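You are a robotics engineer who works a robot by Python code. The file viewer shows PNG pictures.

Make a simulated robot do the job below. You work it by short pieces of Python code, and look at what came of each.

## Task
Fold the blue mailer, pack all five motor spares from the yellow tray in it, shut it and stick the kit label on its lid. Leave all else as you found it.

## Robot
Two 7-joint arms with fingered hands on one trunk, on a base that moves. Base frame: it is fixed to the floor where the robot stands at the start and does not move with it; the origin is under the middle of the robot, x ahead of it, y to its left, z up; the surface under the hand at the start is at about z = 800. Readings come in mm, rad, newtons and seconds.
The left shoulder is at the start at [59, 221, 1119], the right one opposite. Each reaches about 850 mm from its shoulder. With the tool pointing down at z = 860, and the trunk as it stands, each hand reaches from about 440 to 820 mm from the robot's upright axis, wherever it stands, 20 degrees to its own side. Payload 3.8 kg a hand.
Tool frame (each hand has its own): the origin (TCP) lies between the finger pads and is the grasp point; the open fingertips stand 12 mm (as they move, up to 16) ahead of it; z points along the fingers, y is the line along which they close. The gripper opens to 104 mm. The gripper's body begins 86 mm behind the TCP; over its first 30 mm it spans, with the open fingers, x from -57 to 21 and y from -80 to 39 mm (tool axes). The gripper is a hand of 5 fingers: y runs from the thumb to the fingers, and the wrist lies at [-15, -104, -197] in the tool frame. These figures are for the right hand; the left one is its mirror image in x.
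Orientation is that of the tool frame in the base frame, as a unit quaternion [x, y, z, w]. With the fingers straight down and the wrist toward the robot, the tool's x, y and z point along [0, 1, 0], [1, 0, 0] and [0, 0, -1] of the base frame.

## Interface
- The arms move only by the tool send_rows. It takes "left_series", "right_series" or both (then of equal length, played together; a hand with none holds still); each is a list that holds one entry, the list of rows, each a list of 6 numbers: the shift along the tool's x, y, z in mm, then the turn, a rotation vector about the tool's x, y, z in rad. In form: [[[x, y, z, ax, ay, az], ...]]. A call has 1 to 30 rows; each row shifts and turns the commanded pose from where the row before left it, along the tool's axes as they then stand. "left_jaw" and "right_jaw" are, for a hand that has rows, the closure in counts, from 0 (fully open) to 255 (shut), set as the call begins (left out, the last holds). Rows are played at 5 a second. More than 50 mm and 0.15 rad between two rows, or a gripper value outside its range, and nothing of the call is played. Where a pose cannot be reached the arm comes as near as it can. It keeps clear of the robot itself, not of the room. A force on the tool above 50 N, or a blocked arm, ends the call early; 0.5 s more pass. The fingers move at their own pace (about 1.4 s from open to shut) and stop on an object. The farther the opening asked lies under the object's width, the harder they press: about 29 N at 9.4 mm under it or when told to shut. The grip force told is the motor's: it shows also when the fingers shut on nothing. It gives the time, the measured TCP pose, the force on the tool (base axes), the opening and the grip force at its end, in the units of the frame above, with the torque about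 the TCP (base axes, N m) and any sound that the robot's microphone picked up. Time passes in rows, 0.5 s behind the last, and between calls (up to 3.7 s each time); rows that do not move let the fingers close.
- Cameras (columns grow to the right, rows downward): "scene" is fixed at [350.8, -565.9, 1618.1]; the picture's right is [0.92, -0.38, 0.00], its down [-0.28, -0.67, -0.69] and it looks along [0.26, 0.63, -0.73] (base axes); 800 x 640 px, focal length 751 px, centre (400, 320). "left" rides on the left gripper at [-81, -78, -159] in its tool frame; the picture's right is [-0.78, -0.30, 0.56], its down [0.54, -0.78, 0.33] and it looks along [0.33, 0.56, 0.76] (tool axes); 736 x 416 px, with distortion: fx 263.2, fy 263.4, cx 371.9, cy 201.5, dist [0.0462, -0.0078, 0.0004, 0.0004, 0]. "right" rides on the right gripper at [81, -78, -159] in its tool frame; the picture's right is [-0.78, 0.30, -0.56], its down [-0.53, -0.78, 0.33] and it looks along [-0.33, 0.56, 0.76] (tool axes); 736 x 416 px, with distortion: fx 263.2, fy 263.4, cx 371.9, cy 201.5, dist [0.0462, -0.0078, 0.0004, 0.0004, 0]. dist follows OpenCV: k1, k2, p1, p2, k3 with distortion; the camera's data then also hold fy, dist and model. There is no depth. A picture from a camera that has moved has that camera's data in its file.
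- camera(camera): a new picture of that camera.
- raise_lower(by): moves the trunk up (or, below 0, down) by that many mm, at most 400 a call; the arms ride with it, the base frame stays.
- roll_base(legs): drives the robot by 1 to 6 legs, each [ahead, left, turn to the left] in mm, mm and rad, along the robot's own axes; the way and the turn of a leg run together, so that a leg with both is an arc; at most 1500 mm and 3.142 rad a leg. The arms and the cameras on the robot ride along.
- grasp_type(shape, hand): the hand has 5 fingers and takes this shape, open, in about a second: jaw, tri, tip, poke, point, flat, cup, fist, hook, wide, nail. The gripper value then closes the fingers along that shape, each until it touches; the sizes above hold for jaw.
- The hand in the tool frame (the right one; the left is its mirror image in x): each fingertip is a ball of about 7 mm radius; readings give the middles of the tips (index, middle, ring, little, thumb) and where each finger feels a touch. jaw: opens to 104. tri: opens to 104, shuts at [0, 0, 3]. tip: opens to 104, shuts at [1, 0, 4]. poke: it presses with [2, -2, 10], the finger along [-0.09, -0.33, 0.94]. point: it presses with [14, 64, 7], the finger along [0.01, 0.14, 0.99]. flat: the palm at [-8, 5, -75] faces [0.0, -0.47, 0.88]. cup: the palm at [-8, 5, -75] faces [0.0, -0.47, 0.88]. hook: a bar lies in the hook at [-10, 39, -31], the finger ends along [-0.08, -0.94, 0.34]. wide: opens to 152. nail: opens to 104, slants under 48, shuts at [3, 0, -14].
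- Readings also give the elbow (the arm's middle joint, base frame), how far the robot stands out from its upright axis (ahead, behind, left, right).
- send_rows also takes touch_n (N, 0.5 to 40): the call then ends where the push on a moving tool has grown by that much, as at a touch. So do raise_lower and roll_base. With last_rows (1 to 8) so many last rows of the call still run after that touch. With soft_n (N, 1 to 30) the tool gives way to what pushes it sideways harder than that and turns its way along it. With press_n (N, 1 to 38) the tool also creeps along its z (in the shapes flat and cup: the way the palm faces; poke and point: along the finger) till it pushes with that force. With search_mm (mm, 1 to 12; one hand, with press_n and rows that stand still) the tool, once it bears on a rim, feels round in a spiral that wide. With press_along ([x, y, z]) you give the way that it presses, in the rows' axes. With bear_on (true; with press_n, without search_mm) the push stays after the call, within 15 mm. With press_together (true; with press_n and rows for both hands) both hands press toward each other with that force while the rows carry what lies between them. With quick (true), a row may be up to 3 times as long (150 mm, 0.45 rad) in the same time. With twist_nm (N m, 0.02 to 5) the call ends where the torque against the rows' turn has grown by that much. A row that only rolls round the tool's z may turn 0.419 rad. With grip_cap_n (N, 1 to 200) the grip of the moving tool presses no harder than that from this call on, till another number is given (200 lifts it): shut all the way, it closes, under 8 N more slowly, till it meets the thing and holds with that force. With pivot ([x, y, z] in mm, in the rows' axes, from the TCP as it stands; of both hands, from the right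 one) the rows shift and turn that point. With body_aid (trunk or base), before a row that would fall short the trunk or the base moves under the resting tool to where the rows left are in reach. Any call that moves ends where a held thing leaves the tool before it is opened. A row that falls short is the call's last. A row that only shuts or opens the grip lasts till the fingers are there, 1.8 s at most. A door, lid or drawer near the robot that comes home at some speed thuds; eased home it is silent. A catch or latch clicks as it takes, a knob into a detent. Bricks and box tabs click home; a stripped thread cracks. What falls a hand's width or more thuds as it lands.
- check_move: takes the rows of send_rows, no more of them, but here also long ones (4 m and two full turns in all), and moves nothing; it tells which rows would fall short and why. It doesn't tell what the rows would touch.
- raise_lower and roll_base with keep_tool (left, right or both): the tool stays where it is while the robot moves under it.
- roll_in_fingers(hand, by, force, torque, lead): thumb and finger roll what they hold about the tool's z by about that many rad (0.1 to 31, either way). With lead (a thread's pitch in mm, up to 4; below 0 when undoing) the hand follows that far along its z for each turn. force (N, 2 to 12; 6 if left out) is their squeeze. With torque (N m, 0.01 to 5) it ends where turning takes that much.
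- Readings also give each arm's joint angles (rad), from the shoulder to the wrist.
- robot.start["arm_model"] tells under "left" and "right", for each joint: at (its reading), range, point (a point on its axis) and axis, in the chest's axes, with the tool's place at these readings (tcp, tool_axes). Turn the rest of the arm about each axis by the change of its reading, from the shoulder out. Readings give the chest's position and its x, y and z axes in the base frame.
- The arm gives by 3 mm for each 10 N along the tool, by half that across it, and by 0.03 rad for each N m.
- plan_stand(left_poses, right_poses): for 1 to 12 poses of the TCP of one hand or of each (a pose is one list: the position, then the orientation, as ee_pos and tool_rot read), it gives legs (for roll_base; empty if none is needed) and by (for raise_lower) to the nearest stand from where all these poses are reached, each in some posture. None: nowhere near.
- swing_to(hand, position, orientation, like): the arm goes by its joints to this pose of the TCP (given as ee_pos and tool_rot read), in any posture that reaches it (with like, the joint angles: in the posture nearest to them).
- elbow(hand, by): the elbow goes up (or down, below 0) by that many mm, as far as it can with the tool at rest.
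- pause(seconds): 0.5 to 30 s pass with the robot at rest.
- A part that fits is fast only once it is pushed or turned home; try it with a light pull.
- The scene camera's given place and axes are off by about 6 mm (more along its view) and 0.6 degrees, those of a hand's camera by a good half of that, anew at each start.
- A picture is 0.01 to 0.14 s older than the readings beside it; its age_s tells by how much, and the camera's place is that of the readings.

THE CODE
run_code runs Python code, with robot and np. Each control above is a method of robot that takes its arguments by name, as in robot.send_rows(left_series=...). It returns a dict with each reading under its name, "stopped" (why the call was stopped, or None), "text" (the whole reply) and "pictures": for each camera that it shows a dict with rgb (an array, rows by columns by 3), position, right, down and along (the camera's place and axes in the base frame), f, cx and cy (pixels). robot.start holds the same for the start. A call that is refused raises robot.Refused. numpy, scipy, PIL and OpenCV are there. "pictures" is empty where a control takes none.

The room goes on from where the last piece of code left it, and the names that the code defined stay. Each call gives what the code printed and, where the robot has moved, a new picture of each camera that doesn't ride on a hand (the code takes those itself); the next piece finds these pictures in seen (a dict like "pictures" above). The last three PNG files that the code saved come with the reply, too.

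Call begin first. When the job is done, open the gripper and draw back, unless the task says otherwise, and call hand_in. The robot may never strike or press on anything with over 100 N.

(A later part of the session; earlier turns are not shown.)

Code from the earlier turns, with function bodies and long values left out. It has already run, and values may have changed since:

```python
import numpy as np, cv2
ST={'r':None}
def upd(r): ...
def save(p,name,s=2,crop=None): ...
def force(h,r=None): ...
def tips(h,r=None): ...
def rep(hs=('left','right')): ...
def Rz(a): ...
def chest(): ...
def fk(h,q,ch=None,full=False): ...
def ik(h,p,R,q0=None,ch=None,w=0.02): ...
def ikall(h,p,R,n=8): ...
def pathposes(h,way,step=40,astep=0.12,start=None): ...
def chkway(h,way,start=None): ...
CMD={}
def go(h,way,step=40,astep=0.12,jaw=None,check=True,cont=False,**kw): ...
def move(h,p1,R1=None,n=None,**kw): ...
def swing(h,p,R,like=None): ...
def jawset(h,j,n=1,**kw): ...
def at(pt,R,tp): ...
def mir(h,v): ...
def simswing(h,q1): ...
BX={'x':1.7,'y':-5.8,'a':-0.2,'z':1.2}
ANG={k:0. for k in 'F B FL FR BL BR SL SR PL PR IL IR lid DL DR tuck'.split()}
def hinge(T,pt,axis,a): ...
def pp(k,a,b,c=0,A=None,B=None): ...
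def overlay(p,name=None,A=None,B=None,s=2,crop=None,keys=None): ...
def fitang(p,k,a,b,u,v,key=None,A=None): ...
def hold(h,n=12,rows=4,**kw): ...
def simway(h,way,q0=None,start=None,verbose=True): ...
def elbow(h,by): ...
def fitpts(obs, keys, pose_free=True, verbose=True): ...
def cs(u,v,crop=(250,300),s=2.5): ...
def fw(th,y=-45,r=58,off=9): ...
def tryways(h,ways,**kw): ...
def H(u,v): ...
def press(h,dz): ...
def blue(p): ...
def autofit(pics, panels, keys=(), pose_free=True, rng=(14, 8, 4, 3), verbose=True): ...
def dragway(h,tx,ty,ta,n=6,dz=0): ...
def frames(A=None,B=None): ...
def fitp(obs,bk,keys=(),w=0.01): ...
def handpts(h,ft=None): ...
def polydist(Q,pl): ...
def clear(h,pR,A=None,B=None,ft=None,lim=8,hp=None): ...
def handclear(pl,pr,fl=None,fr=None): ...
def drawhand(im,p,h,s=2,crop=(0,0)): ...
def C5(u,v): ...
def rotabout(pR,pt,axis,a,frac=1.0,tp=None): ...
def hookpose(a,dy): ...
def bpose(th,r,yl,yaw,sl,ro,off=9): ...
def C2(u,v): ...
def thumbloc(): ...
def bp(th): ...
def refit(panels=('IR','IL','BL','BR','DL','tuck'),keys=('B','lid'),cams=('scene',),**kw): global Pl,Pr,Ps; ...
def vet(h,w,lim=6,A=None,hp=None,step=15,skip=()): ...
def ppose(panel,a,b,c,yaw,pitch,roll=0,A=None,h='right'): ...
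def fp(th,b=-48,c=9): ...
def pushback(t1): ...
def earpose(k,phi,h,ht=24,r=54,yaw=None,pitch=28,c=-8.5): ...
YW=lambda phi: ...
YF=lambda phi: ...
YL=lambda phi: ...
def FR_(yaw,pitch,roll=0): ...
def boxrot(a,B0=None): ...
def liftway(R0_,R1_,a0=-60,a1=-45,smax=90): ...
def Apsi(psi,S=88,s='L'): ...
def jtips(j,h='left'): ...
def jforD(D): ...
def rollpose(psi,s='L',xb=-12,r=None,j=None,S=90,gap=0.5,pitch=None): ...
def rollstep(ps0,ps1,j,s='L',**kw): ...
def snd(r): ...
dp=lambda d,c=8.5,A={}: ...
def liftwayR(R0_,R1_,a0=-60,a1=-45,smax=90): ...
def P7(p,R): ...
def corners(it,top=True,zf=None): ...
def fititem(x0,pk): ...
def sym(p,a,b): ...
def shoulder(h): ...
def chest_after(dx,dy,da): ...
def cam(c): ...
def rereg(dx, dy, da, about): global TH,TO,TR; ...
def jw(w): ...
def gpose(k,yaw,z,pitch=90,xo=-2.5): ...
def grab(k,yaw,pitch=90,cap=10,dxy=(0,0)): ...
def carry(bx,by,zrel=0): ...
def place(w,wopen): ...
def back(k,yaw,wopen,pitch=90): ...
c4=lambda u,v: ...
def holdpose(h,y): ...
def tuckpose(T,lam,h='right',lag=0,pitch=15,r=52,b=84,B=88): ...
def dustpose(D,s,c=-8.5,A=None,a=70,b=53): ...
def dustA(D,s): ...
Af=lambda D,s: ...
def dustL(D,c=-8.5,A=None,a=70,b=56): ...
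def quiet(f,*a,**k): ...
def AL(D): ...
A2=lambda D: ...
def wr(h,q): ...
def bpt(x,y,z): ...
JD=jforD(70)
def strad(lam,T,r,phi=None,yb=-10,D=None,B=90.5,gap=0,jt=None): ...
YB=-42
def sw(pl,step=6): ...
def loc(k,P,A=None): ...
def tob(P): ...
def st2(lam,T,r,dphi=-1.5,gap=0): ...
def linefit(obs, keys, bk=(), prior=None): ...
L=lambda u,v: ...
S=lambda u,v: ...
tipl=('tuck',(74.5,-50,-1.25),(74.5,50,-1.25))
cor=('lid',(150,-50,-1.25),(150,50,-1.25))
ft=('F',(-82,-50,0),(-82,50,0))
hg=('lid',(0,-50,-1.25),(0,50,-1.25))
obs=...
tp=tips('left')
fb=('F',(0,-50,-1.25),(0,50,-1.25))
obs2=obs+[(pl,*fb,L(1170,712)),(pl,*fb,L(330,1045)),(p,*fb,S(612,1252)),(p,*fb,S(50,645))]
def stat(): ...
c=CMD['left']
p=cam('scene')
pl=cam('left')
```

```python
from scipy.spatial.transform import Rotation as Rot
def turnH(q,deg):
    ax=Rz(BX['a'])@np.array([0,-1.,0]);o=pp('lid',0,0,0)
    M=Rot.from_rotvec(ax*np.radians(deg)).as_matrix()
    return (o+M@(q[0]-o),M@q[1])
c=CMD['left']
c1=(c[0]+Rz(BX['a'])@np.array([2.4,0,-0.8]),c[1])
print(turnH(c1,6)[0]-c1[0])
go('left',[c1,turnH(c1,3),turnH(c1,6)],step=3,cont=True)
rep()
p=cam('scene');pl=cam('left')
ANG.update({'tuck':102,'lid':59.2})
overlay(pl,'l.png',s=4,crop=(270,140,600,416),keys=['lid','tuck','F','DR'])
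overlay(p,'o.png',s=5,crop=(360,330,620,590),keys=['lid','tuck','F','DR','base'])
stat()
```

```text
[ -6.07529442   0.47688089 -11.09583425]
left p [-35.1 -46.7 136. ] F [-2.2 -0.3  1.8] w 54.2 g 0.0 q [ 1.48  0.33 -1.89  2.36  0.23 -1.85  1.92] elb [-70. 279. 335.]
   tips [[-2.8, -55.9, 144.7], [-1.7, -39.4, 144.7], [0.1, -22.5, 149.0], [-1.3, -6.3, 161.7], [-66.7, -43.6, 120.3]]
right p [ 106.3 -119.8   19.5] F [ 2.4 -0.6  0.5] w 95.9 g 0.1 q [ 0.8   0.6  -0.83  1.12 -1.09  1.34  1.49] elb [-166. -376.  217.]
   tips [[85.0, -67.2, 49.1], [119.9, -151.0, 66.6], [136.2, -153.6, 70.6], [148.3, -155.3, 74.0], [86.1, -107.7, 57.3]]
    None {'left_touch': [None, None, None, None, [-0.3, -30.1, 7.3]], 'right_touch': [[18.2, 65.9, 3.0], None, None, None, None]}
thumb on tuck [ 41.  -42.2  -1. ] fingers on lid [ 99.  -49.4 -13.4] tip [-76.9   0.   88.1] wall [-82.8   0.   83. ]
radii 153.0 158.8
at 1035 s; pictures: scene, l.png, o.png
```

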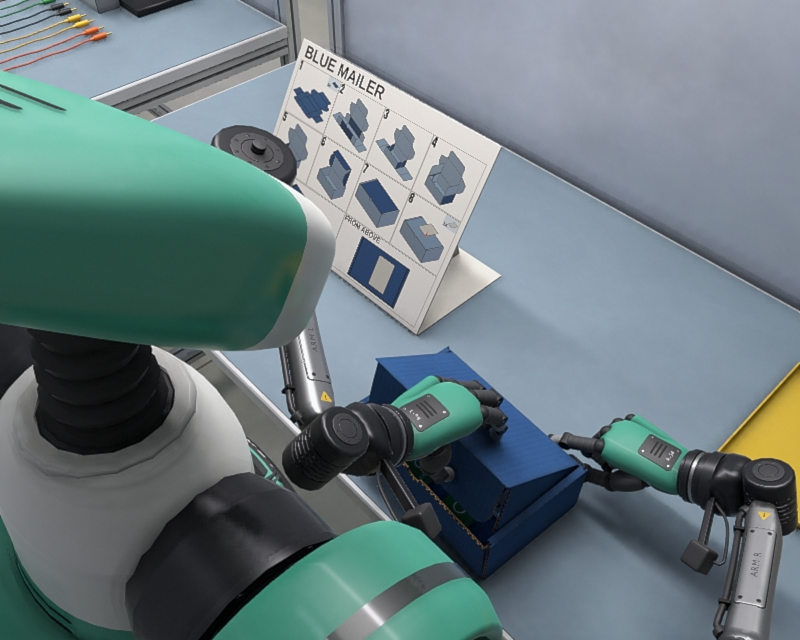

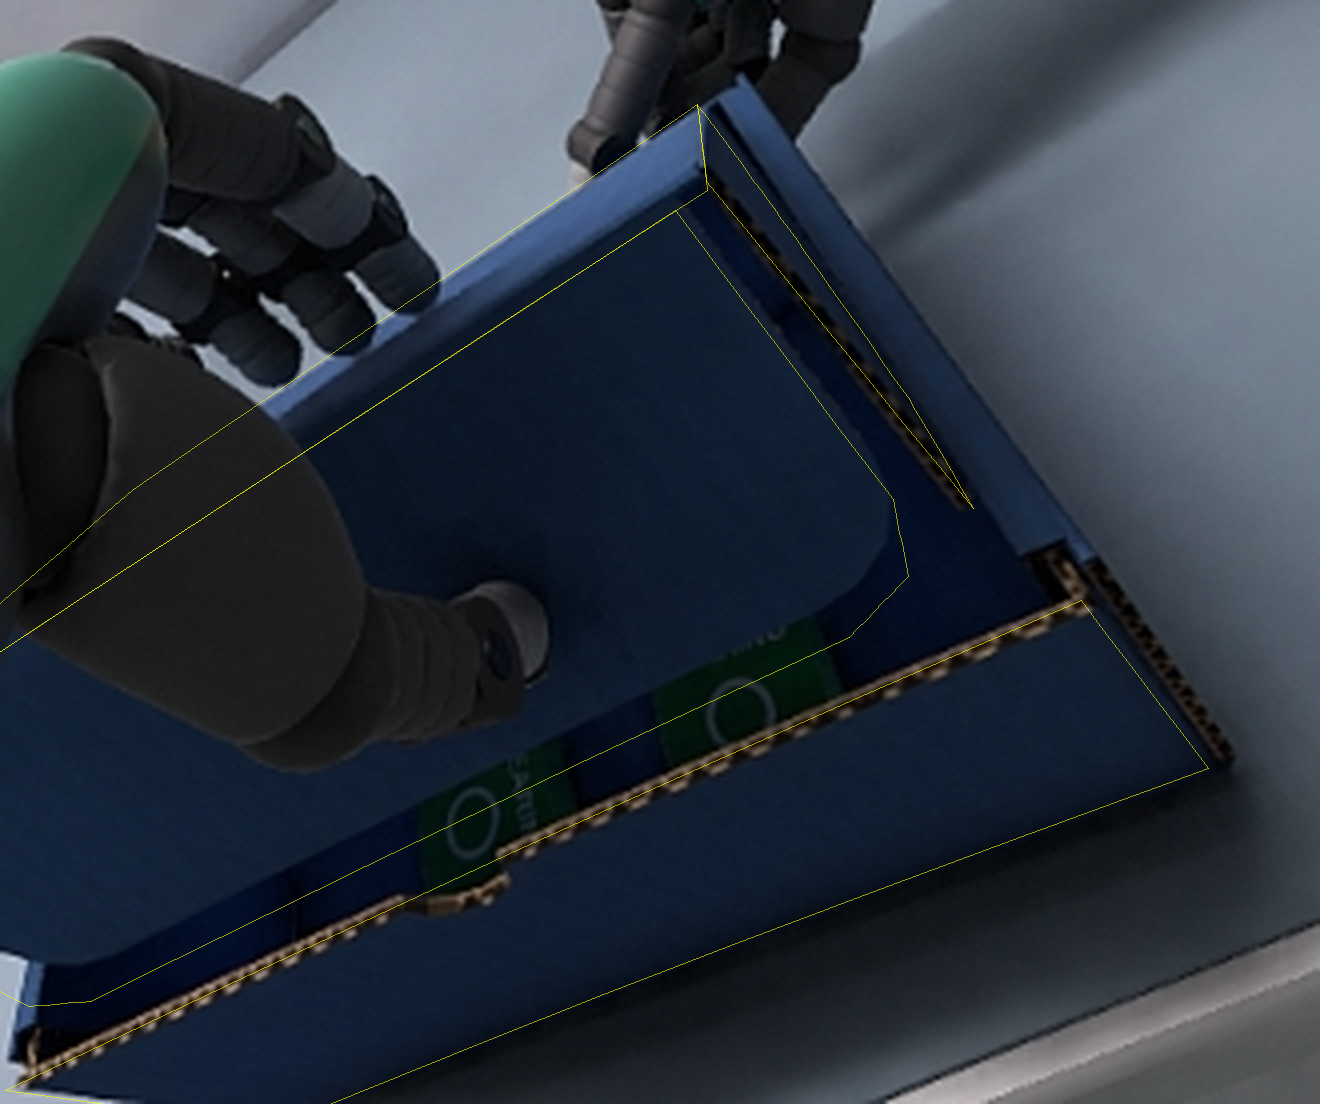

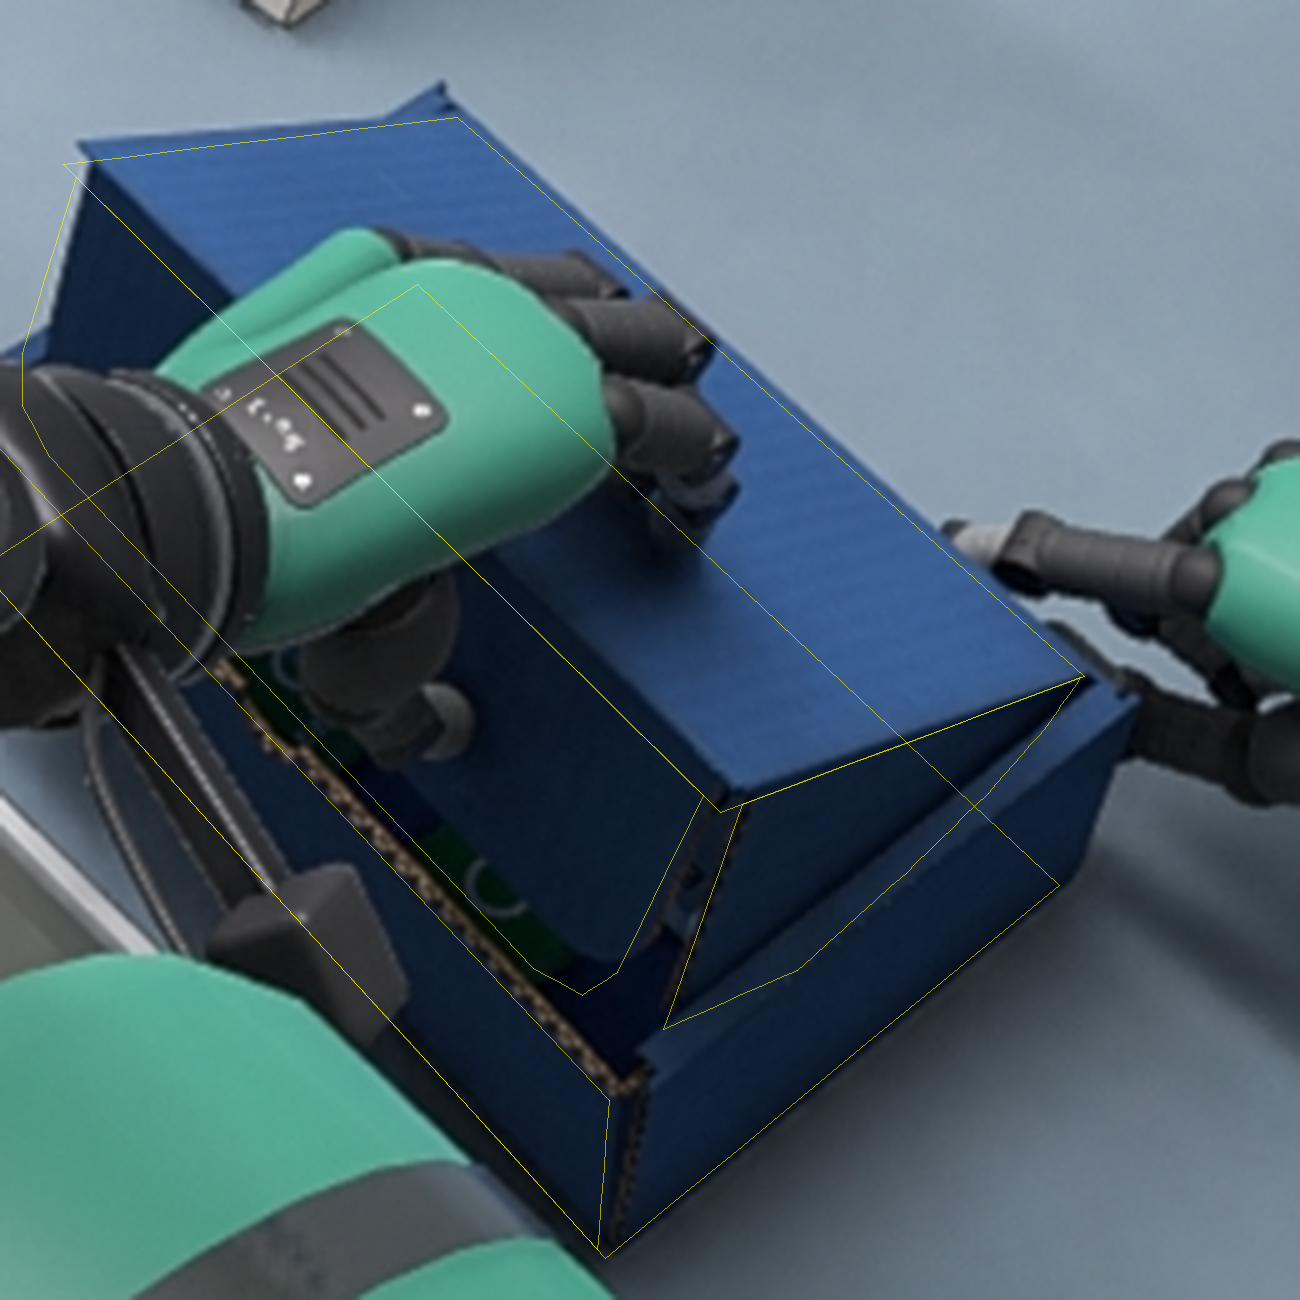

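```python
c=CMD['left']
c1=(c[0]+Rz(BX['a'])@np.array([-2.5,0,0.5]),c[1])
w=[turnH(c1,4),turnH(c1,7),turnH(c1,10)]
print(chkway('left',w))
go('left',w,step=3,cont=True)
rep()
p=cam('scene');pl=cam('left')
ANG.update({'tuck':106,'lid':67.5})
overlay(pl,'l.png',s=4,crop=(270,140,600,416),keys=['lid','tuck','F','DR'])
overlay(p,'o.png',s=5,crop=(360,330,620,590),keys=['lid','tuck','F','DR','base'])
stat()
```

```text
(True, 'every row is in reach')
left p [-45.  -45.  116.1] F [-2.7 -0.5  1.1] w 55.5 g 0.0 q [ 1.45  0.23 -2.08  2.33 -0.01 -1.97  2.03] elb [-65. 253. 320.]
   tips [[-14.7, -53.9, 130.4], [-13.6, -37.5, 130.3], [-12.5, -20.5, 134.6], [-16.1, -4.0, 146.5], [-74.7, -41.8, 95.1]]
right p [ 106.5 -119.6   19.4] F [2.3 0.4 0. ] w 95.9 g 0.1 q [ 0.8   0.6  -0.83  1.12 -1.09  1.34  1.49] elb [-166. -377.  222.]
   tips [[85.2, -66.0, 49.2], [120.1, -150.9, 66.5], [136.4, -153.5, 70.5], [148.5, -155.2, 73.9], [86.4, -107.6, 57.2]]
    None {'left_touch': [None, None, None, None, [-0.6, -31.7, 7.7]], 'right_touch': [[19.0, 66.1, 3.3], None, None, None, None]}
thumb on tuck [ 45.3 -41.   -7.7] fingers on lid [101.8 -48.5  -9.8] tip [-70.9   0.   65.3] wall [-82.8   0.   83. ]
radii 148.0 158.8
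at 1038 s; pictures: scene, l.png, o.png
```

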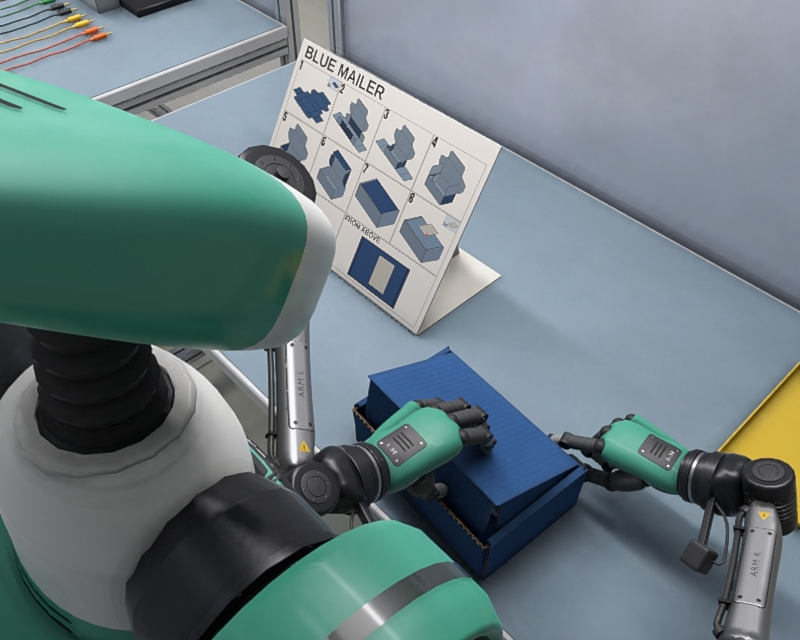

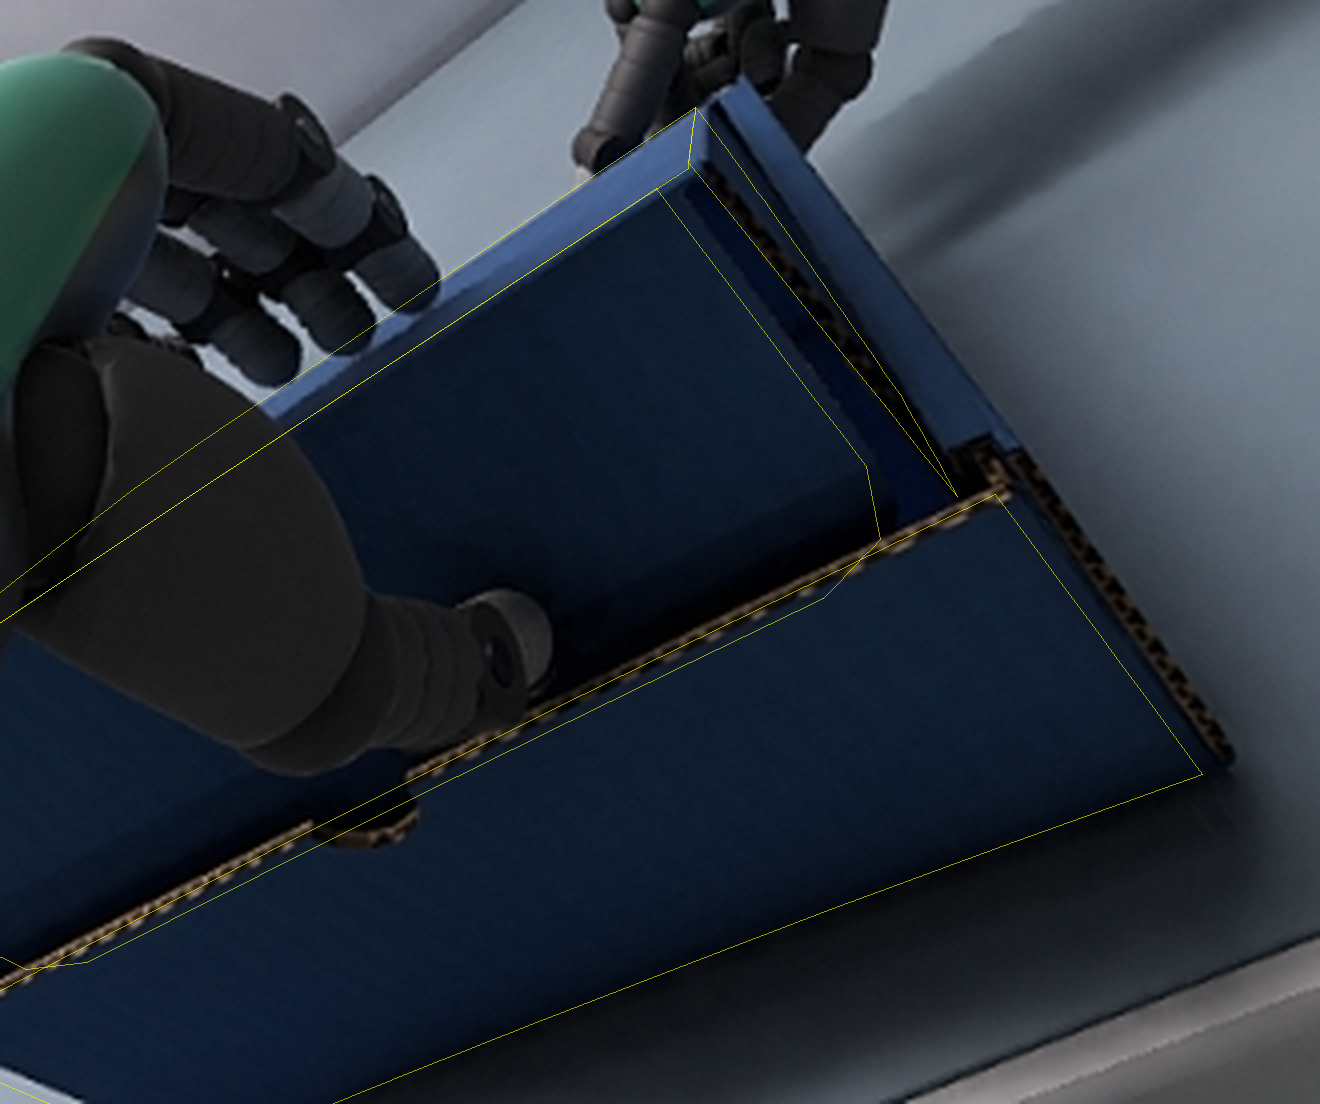

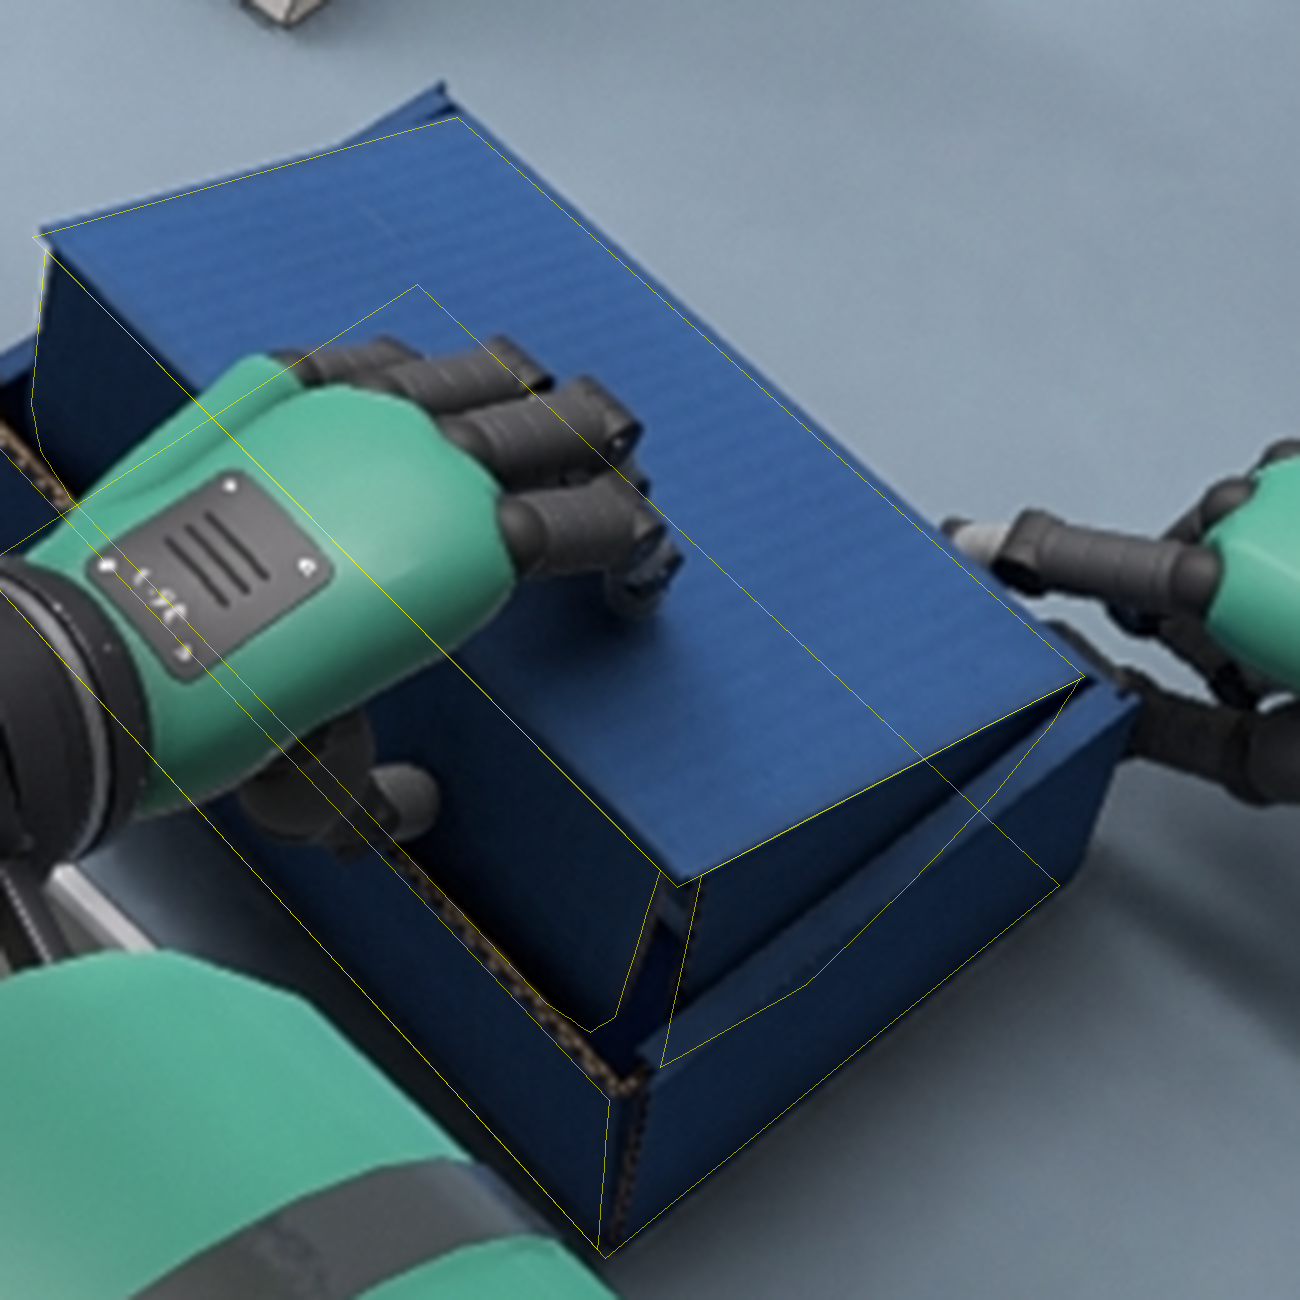

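```python
JT=np.array(jtips(JD,'left'));FT=(JT[0]+JT[1])/2
def lidp(lam,a,phi,yb=YB,c=-8.25):
    return at(pp('lid',a,yb,c,A={'lid':lam}),FR_(BX['a'],phi),FT)
P,R=CMD['left'];print(loc('lid',P+R@FT),np.degrees(np.arcsin(-R[2,2])))
yb=loc('lid',P+R@FT)[1]
w=[lidp(68.5,108,68,yb),lidp(69.5,112,75,yb),lidp(71,115,83,yb),lidp(75,116,88,yb),lidp(80,117,90,yb)]
for q in w: print(tob(q[0]+q[1]@JT[4]).round())
print(chkway('left',w))
go('left',w,step=4,astep=0.05,cont=True)
rep();print(ST['r'].get('heard'))
p=cam('scene');pl=cam('left')
ANG.update({'tuck':92,'lid':80})
overlay(pl,'l.png',s=2,keys=['lid','F'])
save(p,'o.png',s=4,crop=(330,300,630,600))
```

```text
[ 99.5427383  -40.42413601 -10.69848603] 57.967613502544175
[-85. -42. 105.]
[-93. -42. 113.]
[-98. -42. 120.]
[-102.  -42.  119.]
[-106.  -42.  112.]
(True, 'every row is in reach')
left p [-73.  -45.6 114.6] F [1.2 1.  2.6] w 54.9 g 0.2 q [ 1.38  0.38 -1.69  2.33  0.6  -1.77  1.81] elb [-77. 294. 316.]
   tips [[-38.3, -54.9, 110.4], [-38.0, -37.8, 110.7], [-35.7, -21.1, 114.5], [-32.5, -5.2, 127.3], [-107.6, -43.0, 111.6]]
right p [ 106.  -119.6   19.4] F [ 0.  -0.4  0.5] w 95.9 g 0.0 q [ 0.8   0.59 -0.83  1.11 -1.09  1.34  1.49] elb [-168. -375.  218.]
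   tips [[85.7, -66.9, 48.6], [119.7, -150.9, 66.4], [136.0, -153.4, 70.4], [148.1, -155.1, 73.8], [85.8, -107.6, 57.2]]
    None {'left_touch': [None, [10.3, 32.7, 12.2], None, None, None]}
None
at 1041 s; pictures: scene, l.png, o.png
```

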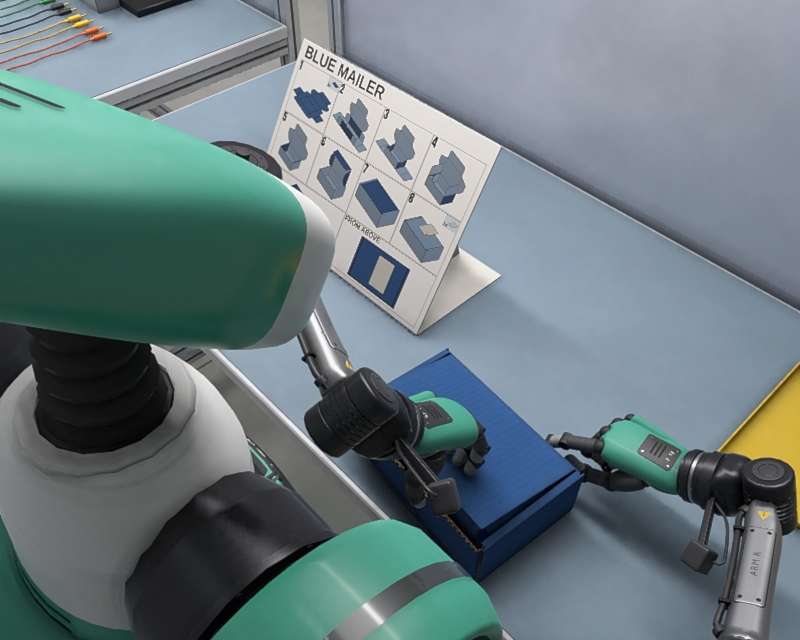

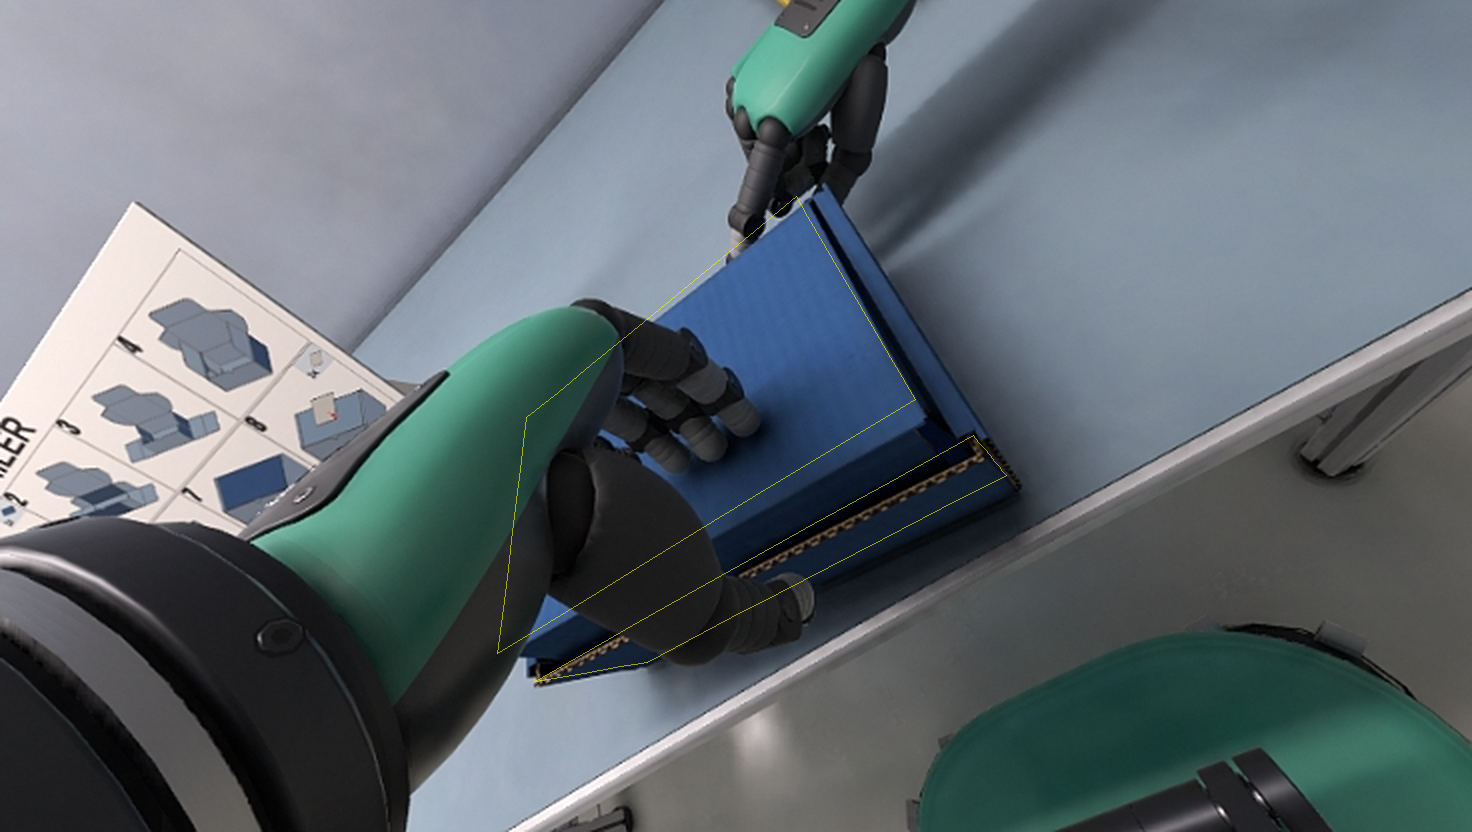

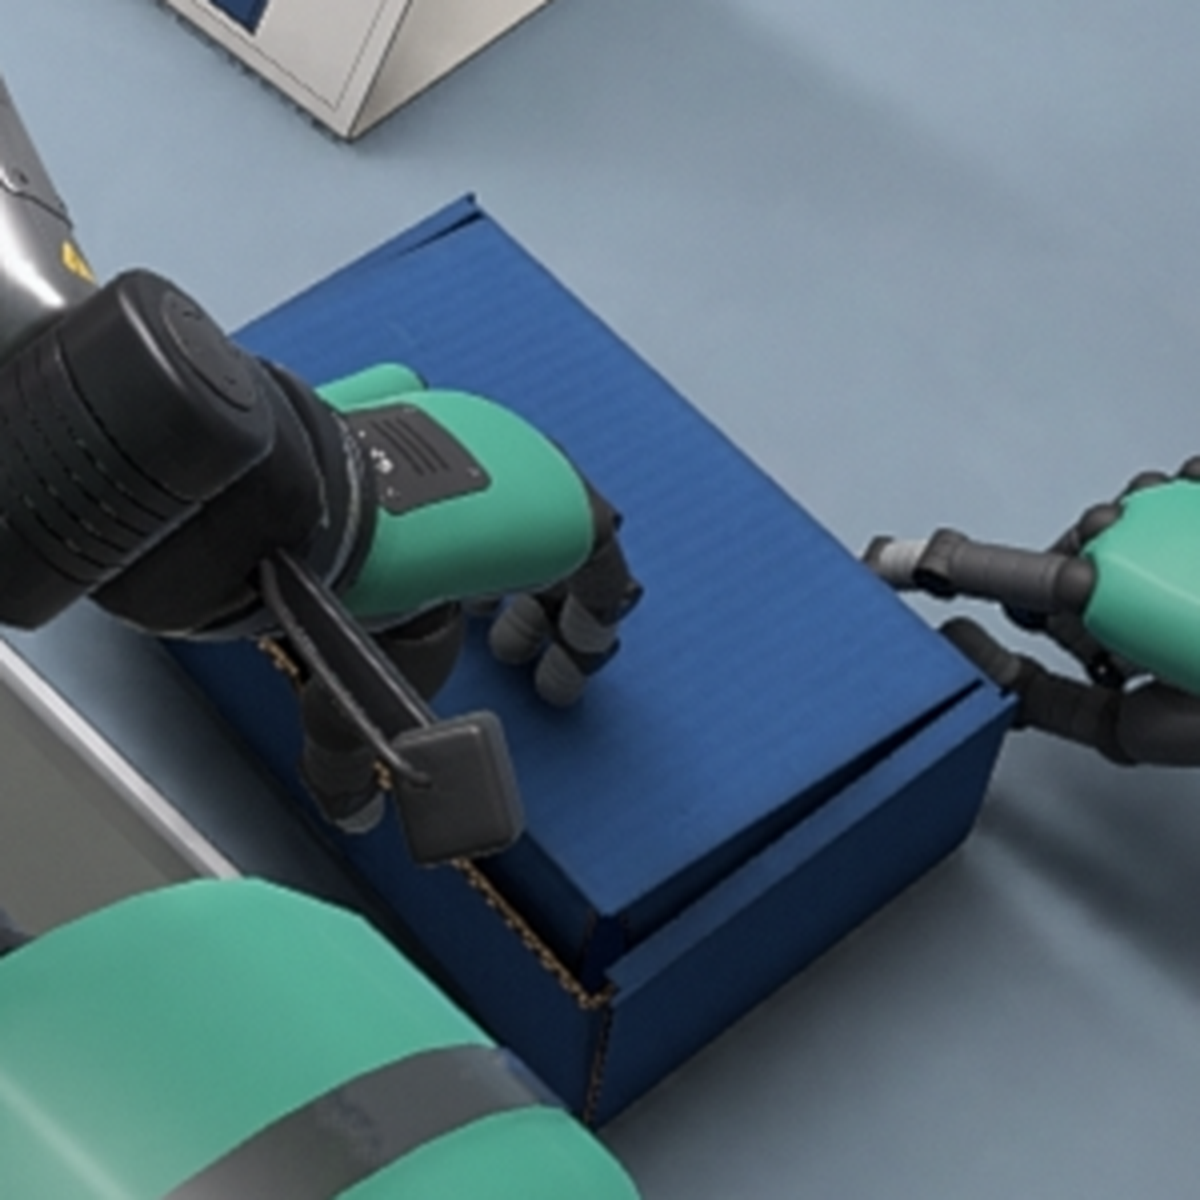

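```python
for dz in [8,6,3,2,2,2,2]:
    c=CMD['left']
    go('left',[(c[0]+np.array([0,0,-dz]),c[1])],step=2.5,cont=True)
    F=force('left');t=tips('left')
    print(round(t[0][2],1),round(t[1][2],1),F.round(1),ST['r'].get('heard'))
    if F[2]>9: break
p=cam('scene');pl=cam('left')
save(pl,'l.png',2)
save(p,'o.png',s=4,crop=(330,300,630,600))
```

```text
102.1 102.1 [-0.2  0.2  2.1] None
97.5 97.1 [ 0.4 -0.4  2.1] None
94.8 95.2 [ 0.5 -1.2  0.8] None
90.6 91.3 [1.1 0.1 2.5] None
90.1 90.8 [ 0.5 -0.2  1.9] None
88.5 89.1 [ 0.5 -0.7  2.9] None
87.6 87.9 [ 0.9 -0.1  5.9] None
at 1047 s; pictures: scene, l.png, o.png
```

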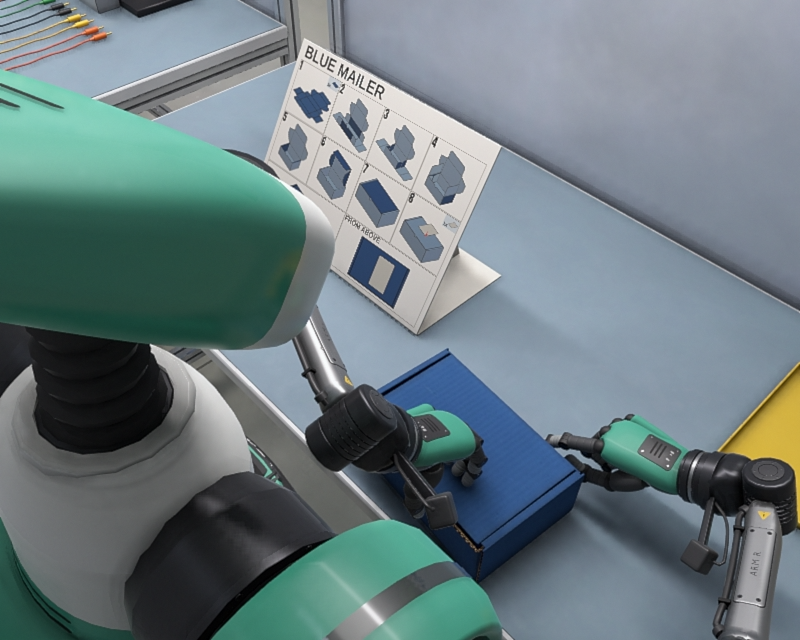

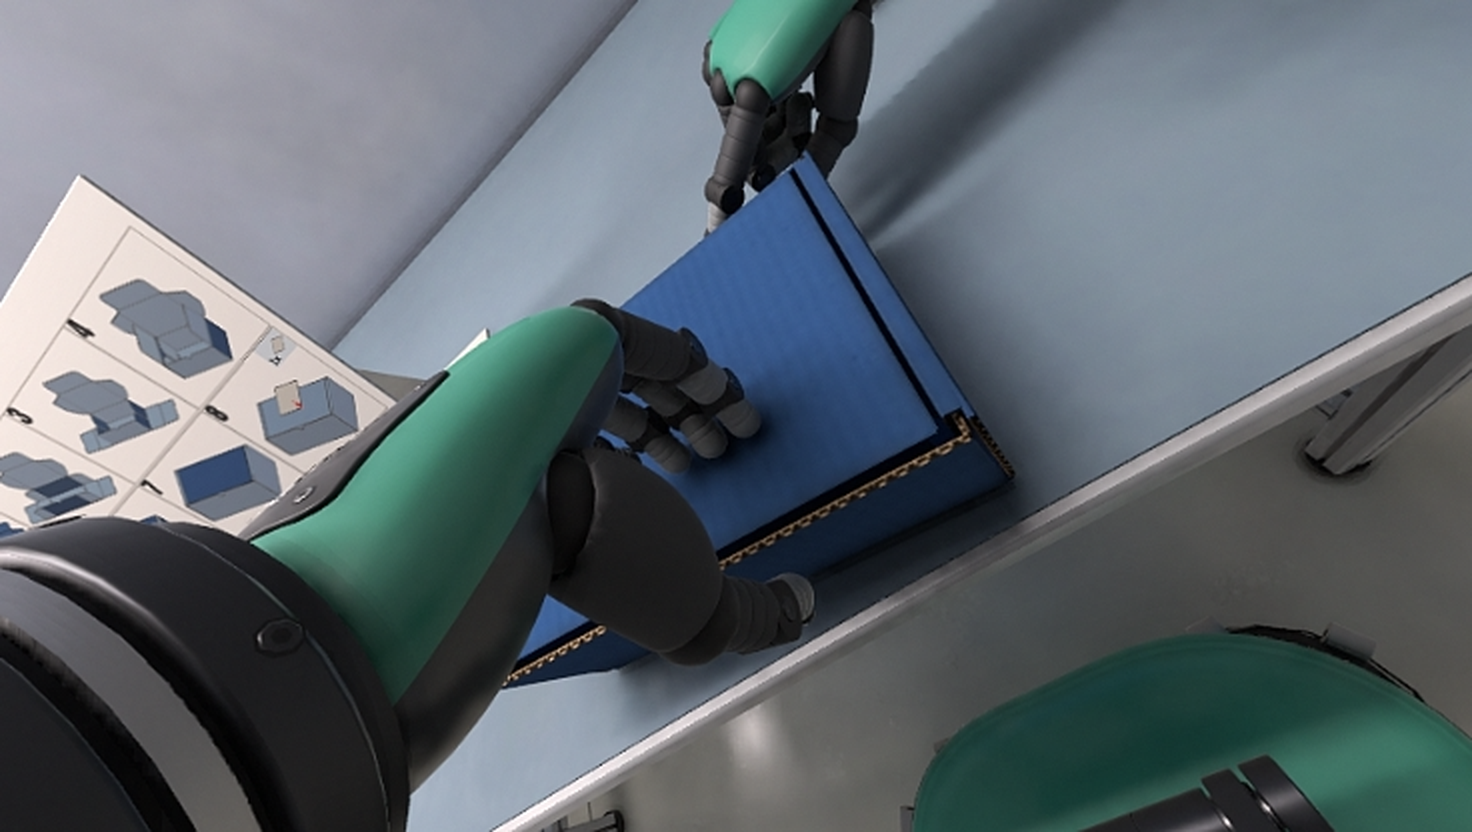

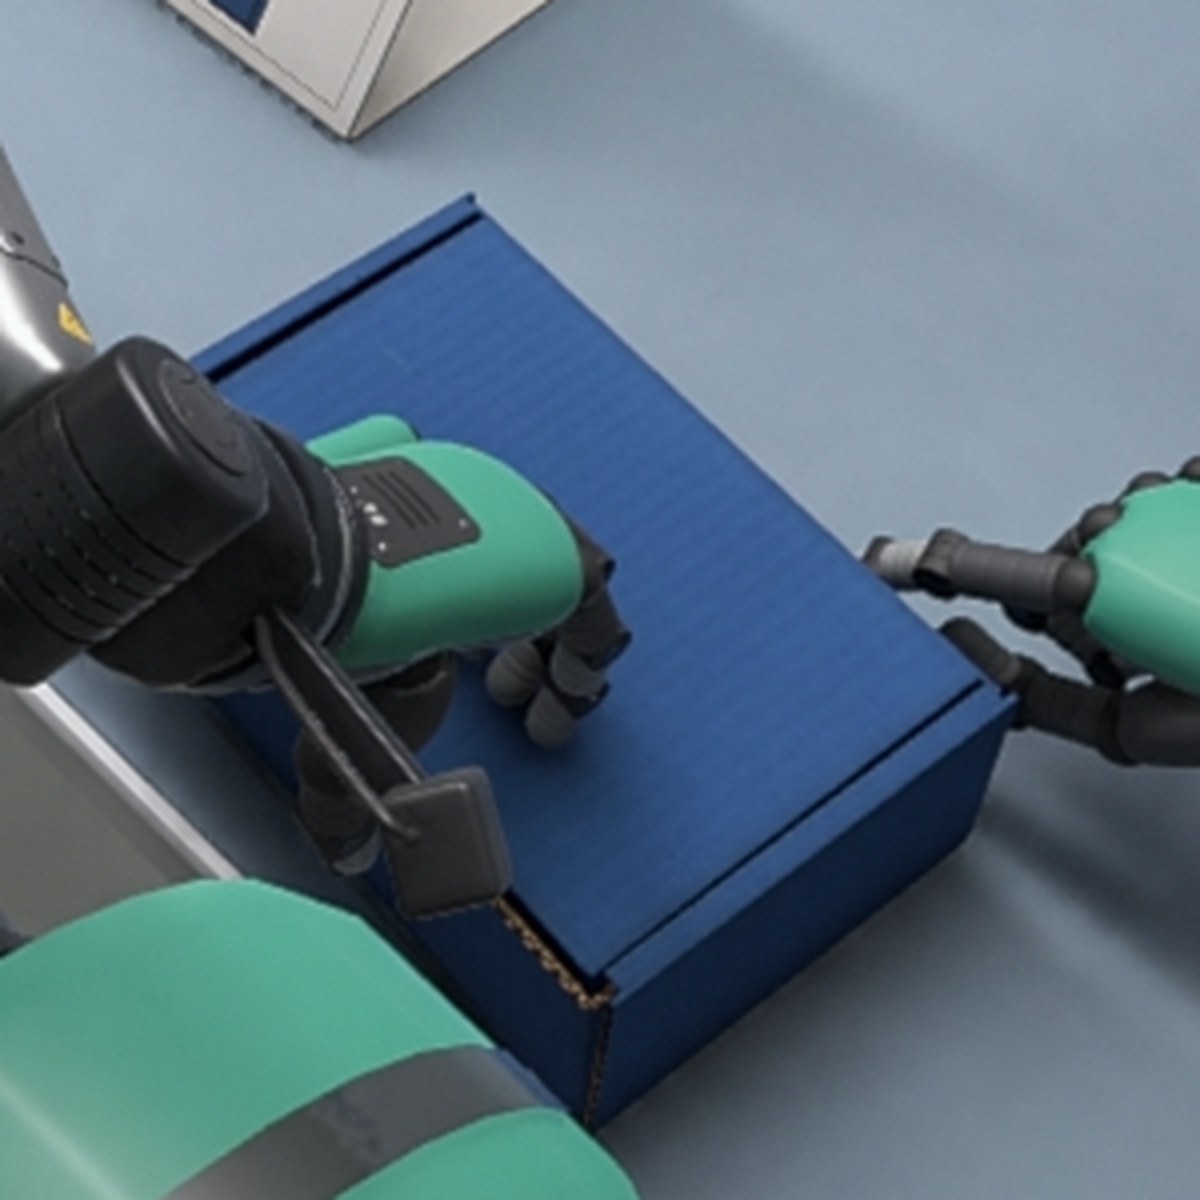

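```python
c=CMD['left']
go('left',[(c[0]+np.array([0,0,-2.]),c[1])],step=1,cont=True)
print(force('left').round(1),tips('left')[0],ST['r'].get('heard'))
for dz in [6,6,6]:
    c=CMD['left']
    go('left',[(c[0]+np.array([0,0,dz]),c[1])],step=2,cont=True)
    print(tips('left')[0][2].round(1),force('left').round(1),ST['r'].get('left_touch'))
c=CMD['left']
go('left',[(c[0]+np.array([0,0,40.]),c[1]),(np.array([-20,150,190.]),FR_(-45,75))],step=25,cont=True)
upd(robot.pause(seconds=3))
rep()
p=cam('scene');pl=cam('left')
save(pl,'l.png',2)
save(p,'o.png',s=4,crop=(330,300,630,600))
```

```text
[-0.4  0.   9.6] [-39.77596302 -53.63166138  87.29251931] None
88.3 [-0.9  0.2  0.8] [None, [6.8, 34.7, 11.8], None, None, None]
95.9 [0.4 0.5 0.1] None
100.7 [-0.9 -0.2  0.3] None
Traceback (most recent call last):
  File "code201", line 9, in <module>
    go('left',[(c[0]+np.array([0,0,40.]),c[1]),(np.array([-20,150,190.]),FR_(-45,75))],step=25,cont=True)
    ~~^^^^^^^^^^^^^^^^^^^^^^^^^^^^^^^^^^^^^^^^^^^^^^^^^^^^^^^^^^^^^^^^^^^^^^^^^^^^^^^^^^^^^^^^^^^^^^^^^^^
RuntimeError: left hand would fall short: row 3, 4, 5, 6, 7 (row 3: joint 4 at its end (1 is at the shoulder); short by 23.0 mm and 0.087 rad; the last pose is in reach with the trunk moved by 50.0 mm; with body_aid the robot looks for a place from which the rows are in reach)
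at 1050 s; pictures: scene
```

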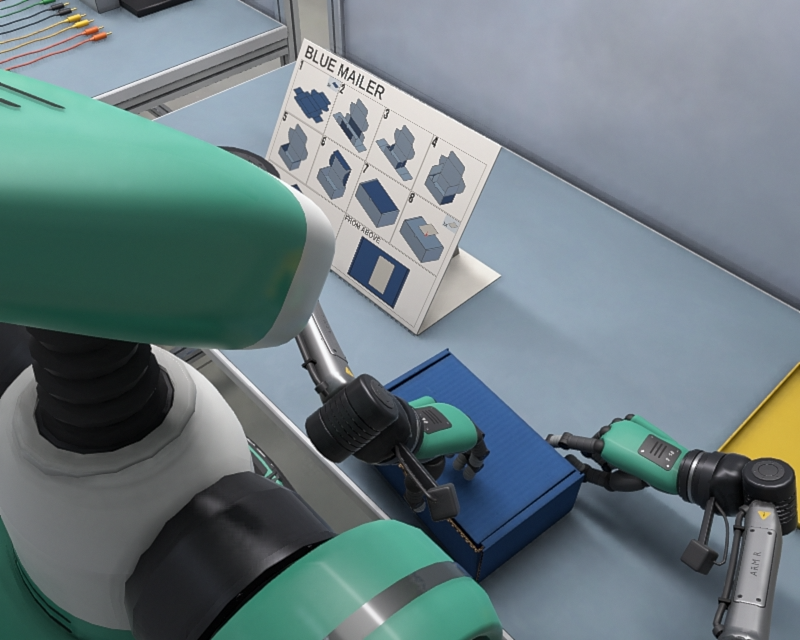

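```python
BX['x']=1.0
R=FR_(BX['a'],66)
tp=lambda x,z:at(bpt(x,-45,z),R,JT[4])
w=[(CMD['left'][0]+np.array([0,0,10.]),CMD['left'][1]),at(bpt(-108,-45,85),FR_(BX['a'],74),JT[4]),tp(-100,71)]
print(chkway('left',w+[tp(-80,71)]))
go('left',w,step=10,cont=True)
for x in [-94,-90,-87,-84,-81,-79,-77]:
    go('left',[tp(x,71)],step=2,cont=True)
    F=force('left');print(x,tob(tips('left')[4]).round(1),F.round(1),force('right').round(1),ST['r'].get('heard'))
    if F[0]<-6.5: break
p=cam('scene');pl=cam('left')
save(pl,'l.png',2)
save(p,'o.png',s=4,crop=(330,300,630,600))
```

```text
(False, "left hand would fall short: row 4 (row 4: the arm would meet the robot's body; short by 7.0 mm and 0.087 rad; another posture of the arm reaches the last pose; with body_aid the robot looks for a place from which the rows are in reach)")
Traceback (most recent call last):
  File "code202", line 6, in <module>
    go('left',w,step=10,cont=True)
    ~~^^^^^^^^^^^^^^^^^^^^^^^^^^^^
RuntimeError: left hand would fall short: row 4 (row 4: the arm would meet the robot's body; short by 7.0 mm and 0.087 rad; the last pose is in reach with the trunk moved by 50.0 mm; with body_aid the robot looks for a place from which the rows are in reach)
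at 1050 s; pictures: scene
```

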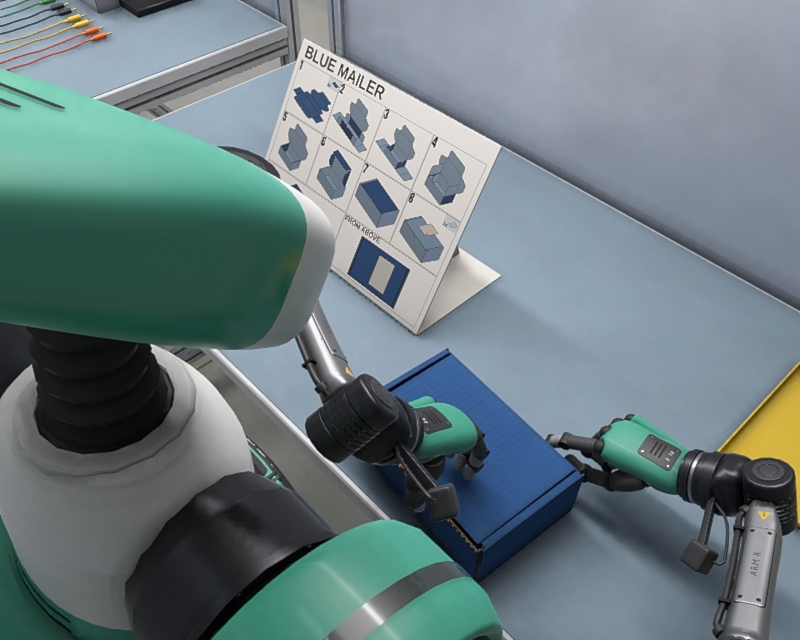

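```python
for yaw,pit in [(-25,72),(-35,72),(-35,76),(-45,72)]:
    R=FR_(BX['a']+yaw,pit)
    tp=lambda x,z:at(bpt(x,-45,z),R,JT[4])
    w=[(CMD['left'][0]+np.array([0,0,10.]),CMD['left'][1]),at(bpt(-106,-45,92),FR_(BX['a']+yaw*0.8,80),JT[4]),tp(-100,74)]
    ok,t=chkway('left',w+[tp(-78,74)])
    q=tp(-80,74)
    print(yaw,pit,ok,t[:90],[tob(q[0]+q[1]@j).round().tolist() for j in JT])
    if ok: break
```

```text
-25 72 True every row is in reach [[-24.0, -79.0, 94.0], [-17.0, -64.0, 94.0], [-10.0, -49.0, 98.0], [-5.0, -34.0, 110.0], [-80.0, -45.0, 74.0]]
at 1050 s; pictures: scene
```

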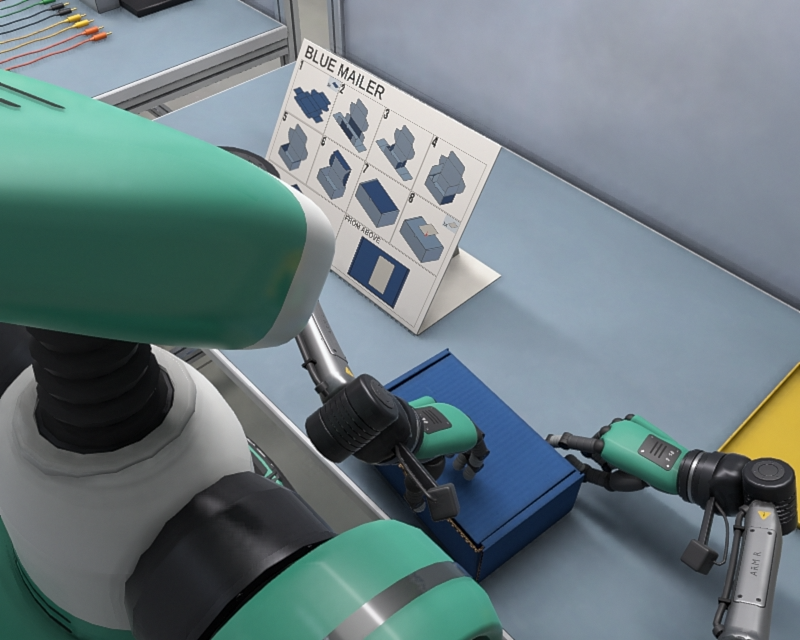

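```python
go('left',w,step=10,cont=True)
for x in [-94,-90,-87,-84,-81,-79,-77,-75]:
    go('left',[tp(x,74)],step=2,cont=True)
    F=force('left');print(x,tob(tips('left')[4]).round(1),F.round(1),force('right').round(1),ST['r'].get('heard'))
    if F[0]<-6: break
p=cam('scene');pl=cam('left')
save(pl,'l.png',2)
save(p,'o.png',s=4,crop=(330,300,630,600))
```

```text
-94 [-97.3 -46.9  73.1] [-0.2  0.2 -0.1] [ 0.8  0.  -0.3] None
-90 [-92.2 -45.7  72.6] [ 0.4 -0.  -0.6] [ 0.1 -0.6  0.1] None
-87 [-90.8 -46.4  74. ] [-0.9  0.2  0.1] [0.2 0.2 0.3] None
-84 [-89.  -46.9  73.3] [-0.6  0.6 -0.1] [0.1 0.2 0.1] None
-81 [-86.6 -46.9  74.1] [-0.8 -0.5 -1.5] [-0.4  0.1  0.1] None
-79 [-83.7 -46.4  73.7] [-2.4 -0.1  1.5] [ 1.1 -0.7 -0.1] None
-77 [-81.5 -46.6  73.9] [-2.9 -0.3 -0.1] [2.2 0.  0.3] None
-75 [-79.7 -46.5  73.7] [-1.4  0.6  0.7] [ 2.9 -0.7  0.5] None
at 1058 s; pictures: scene, l.png, o.png
```

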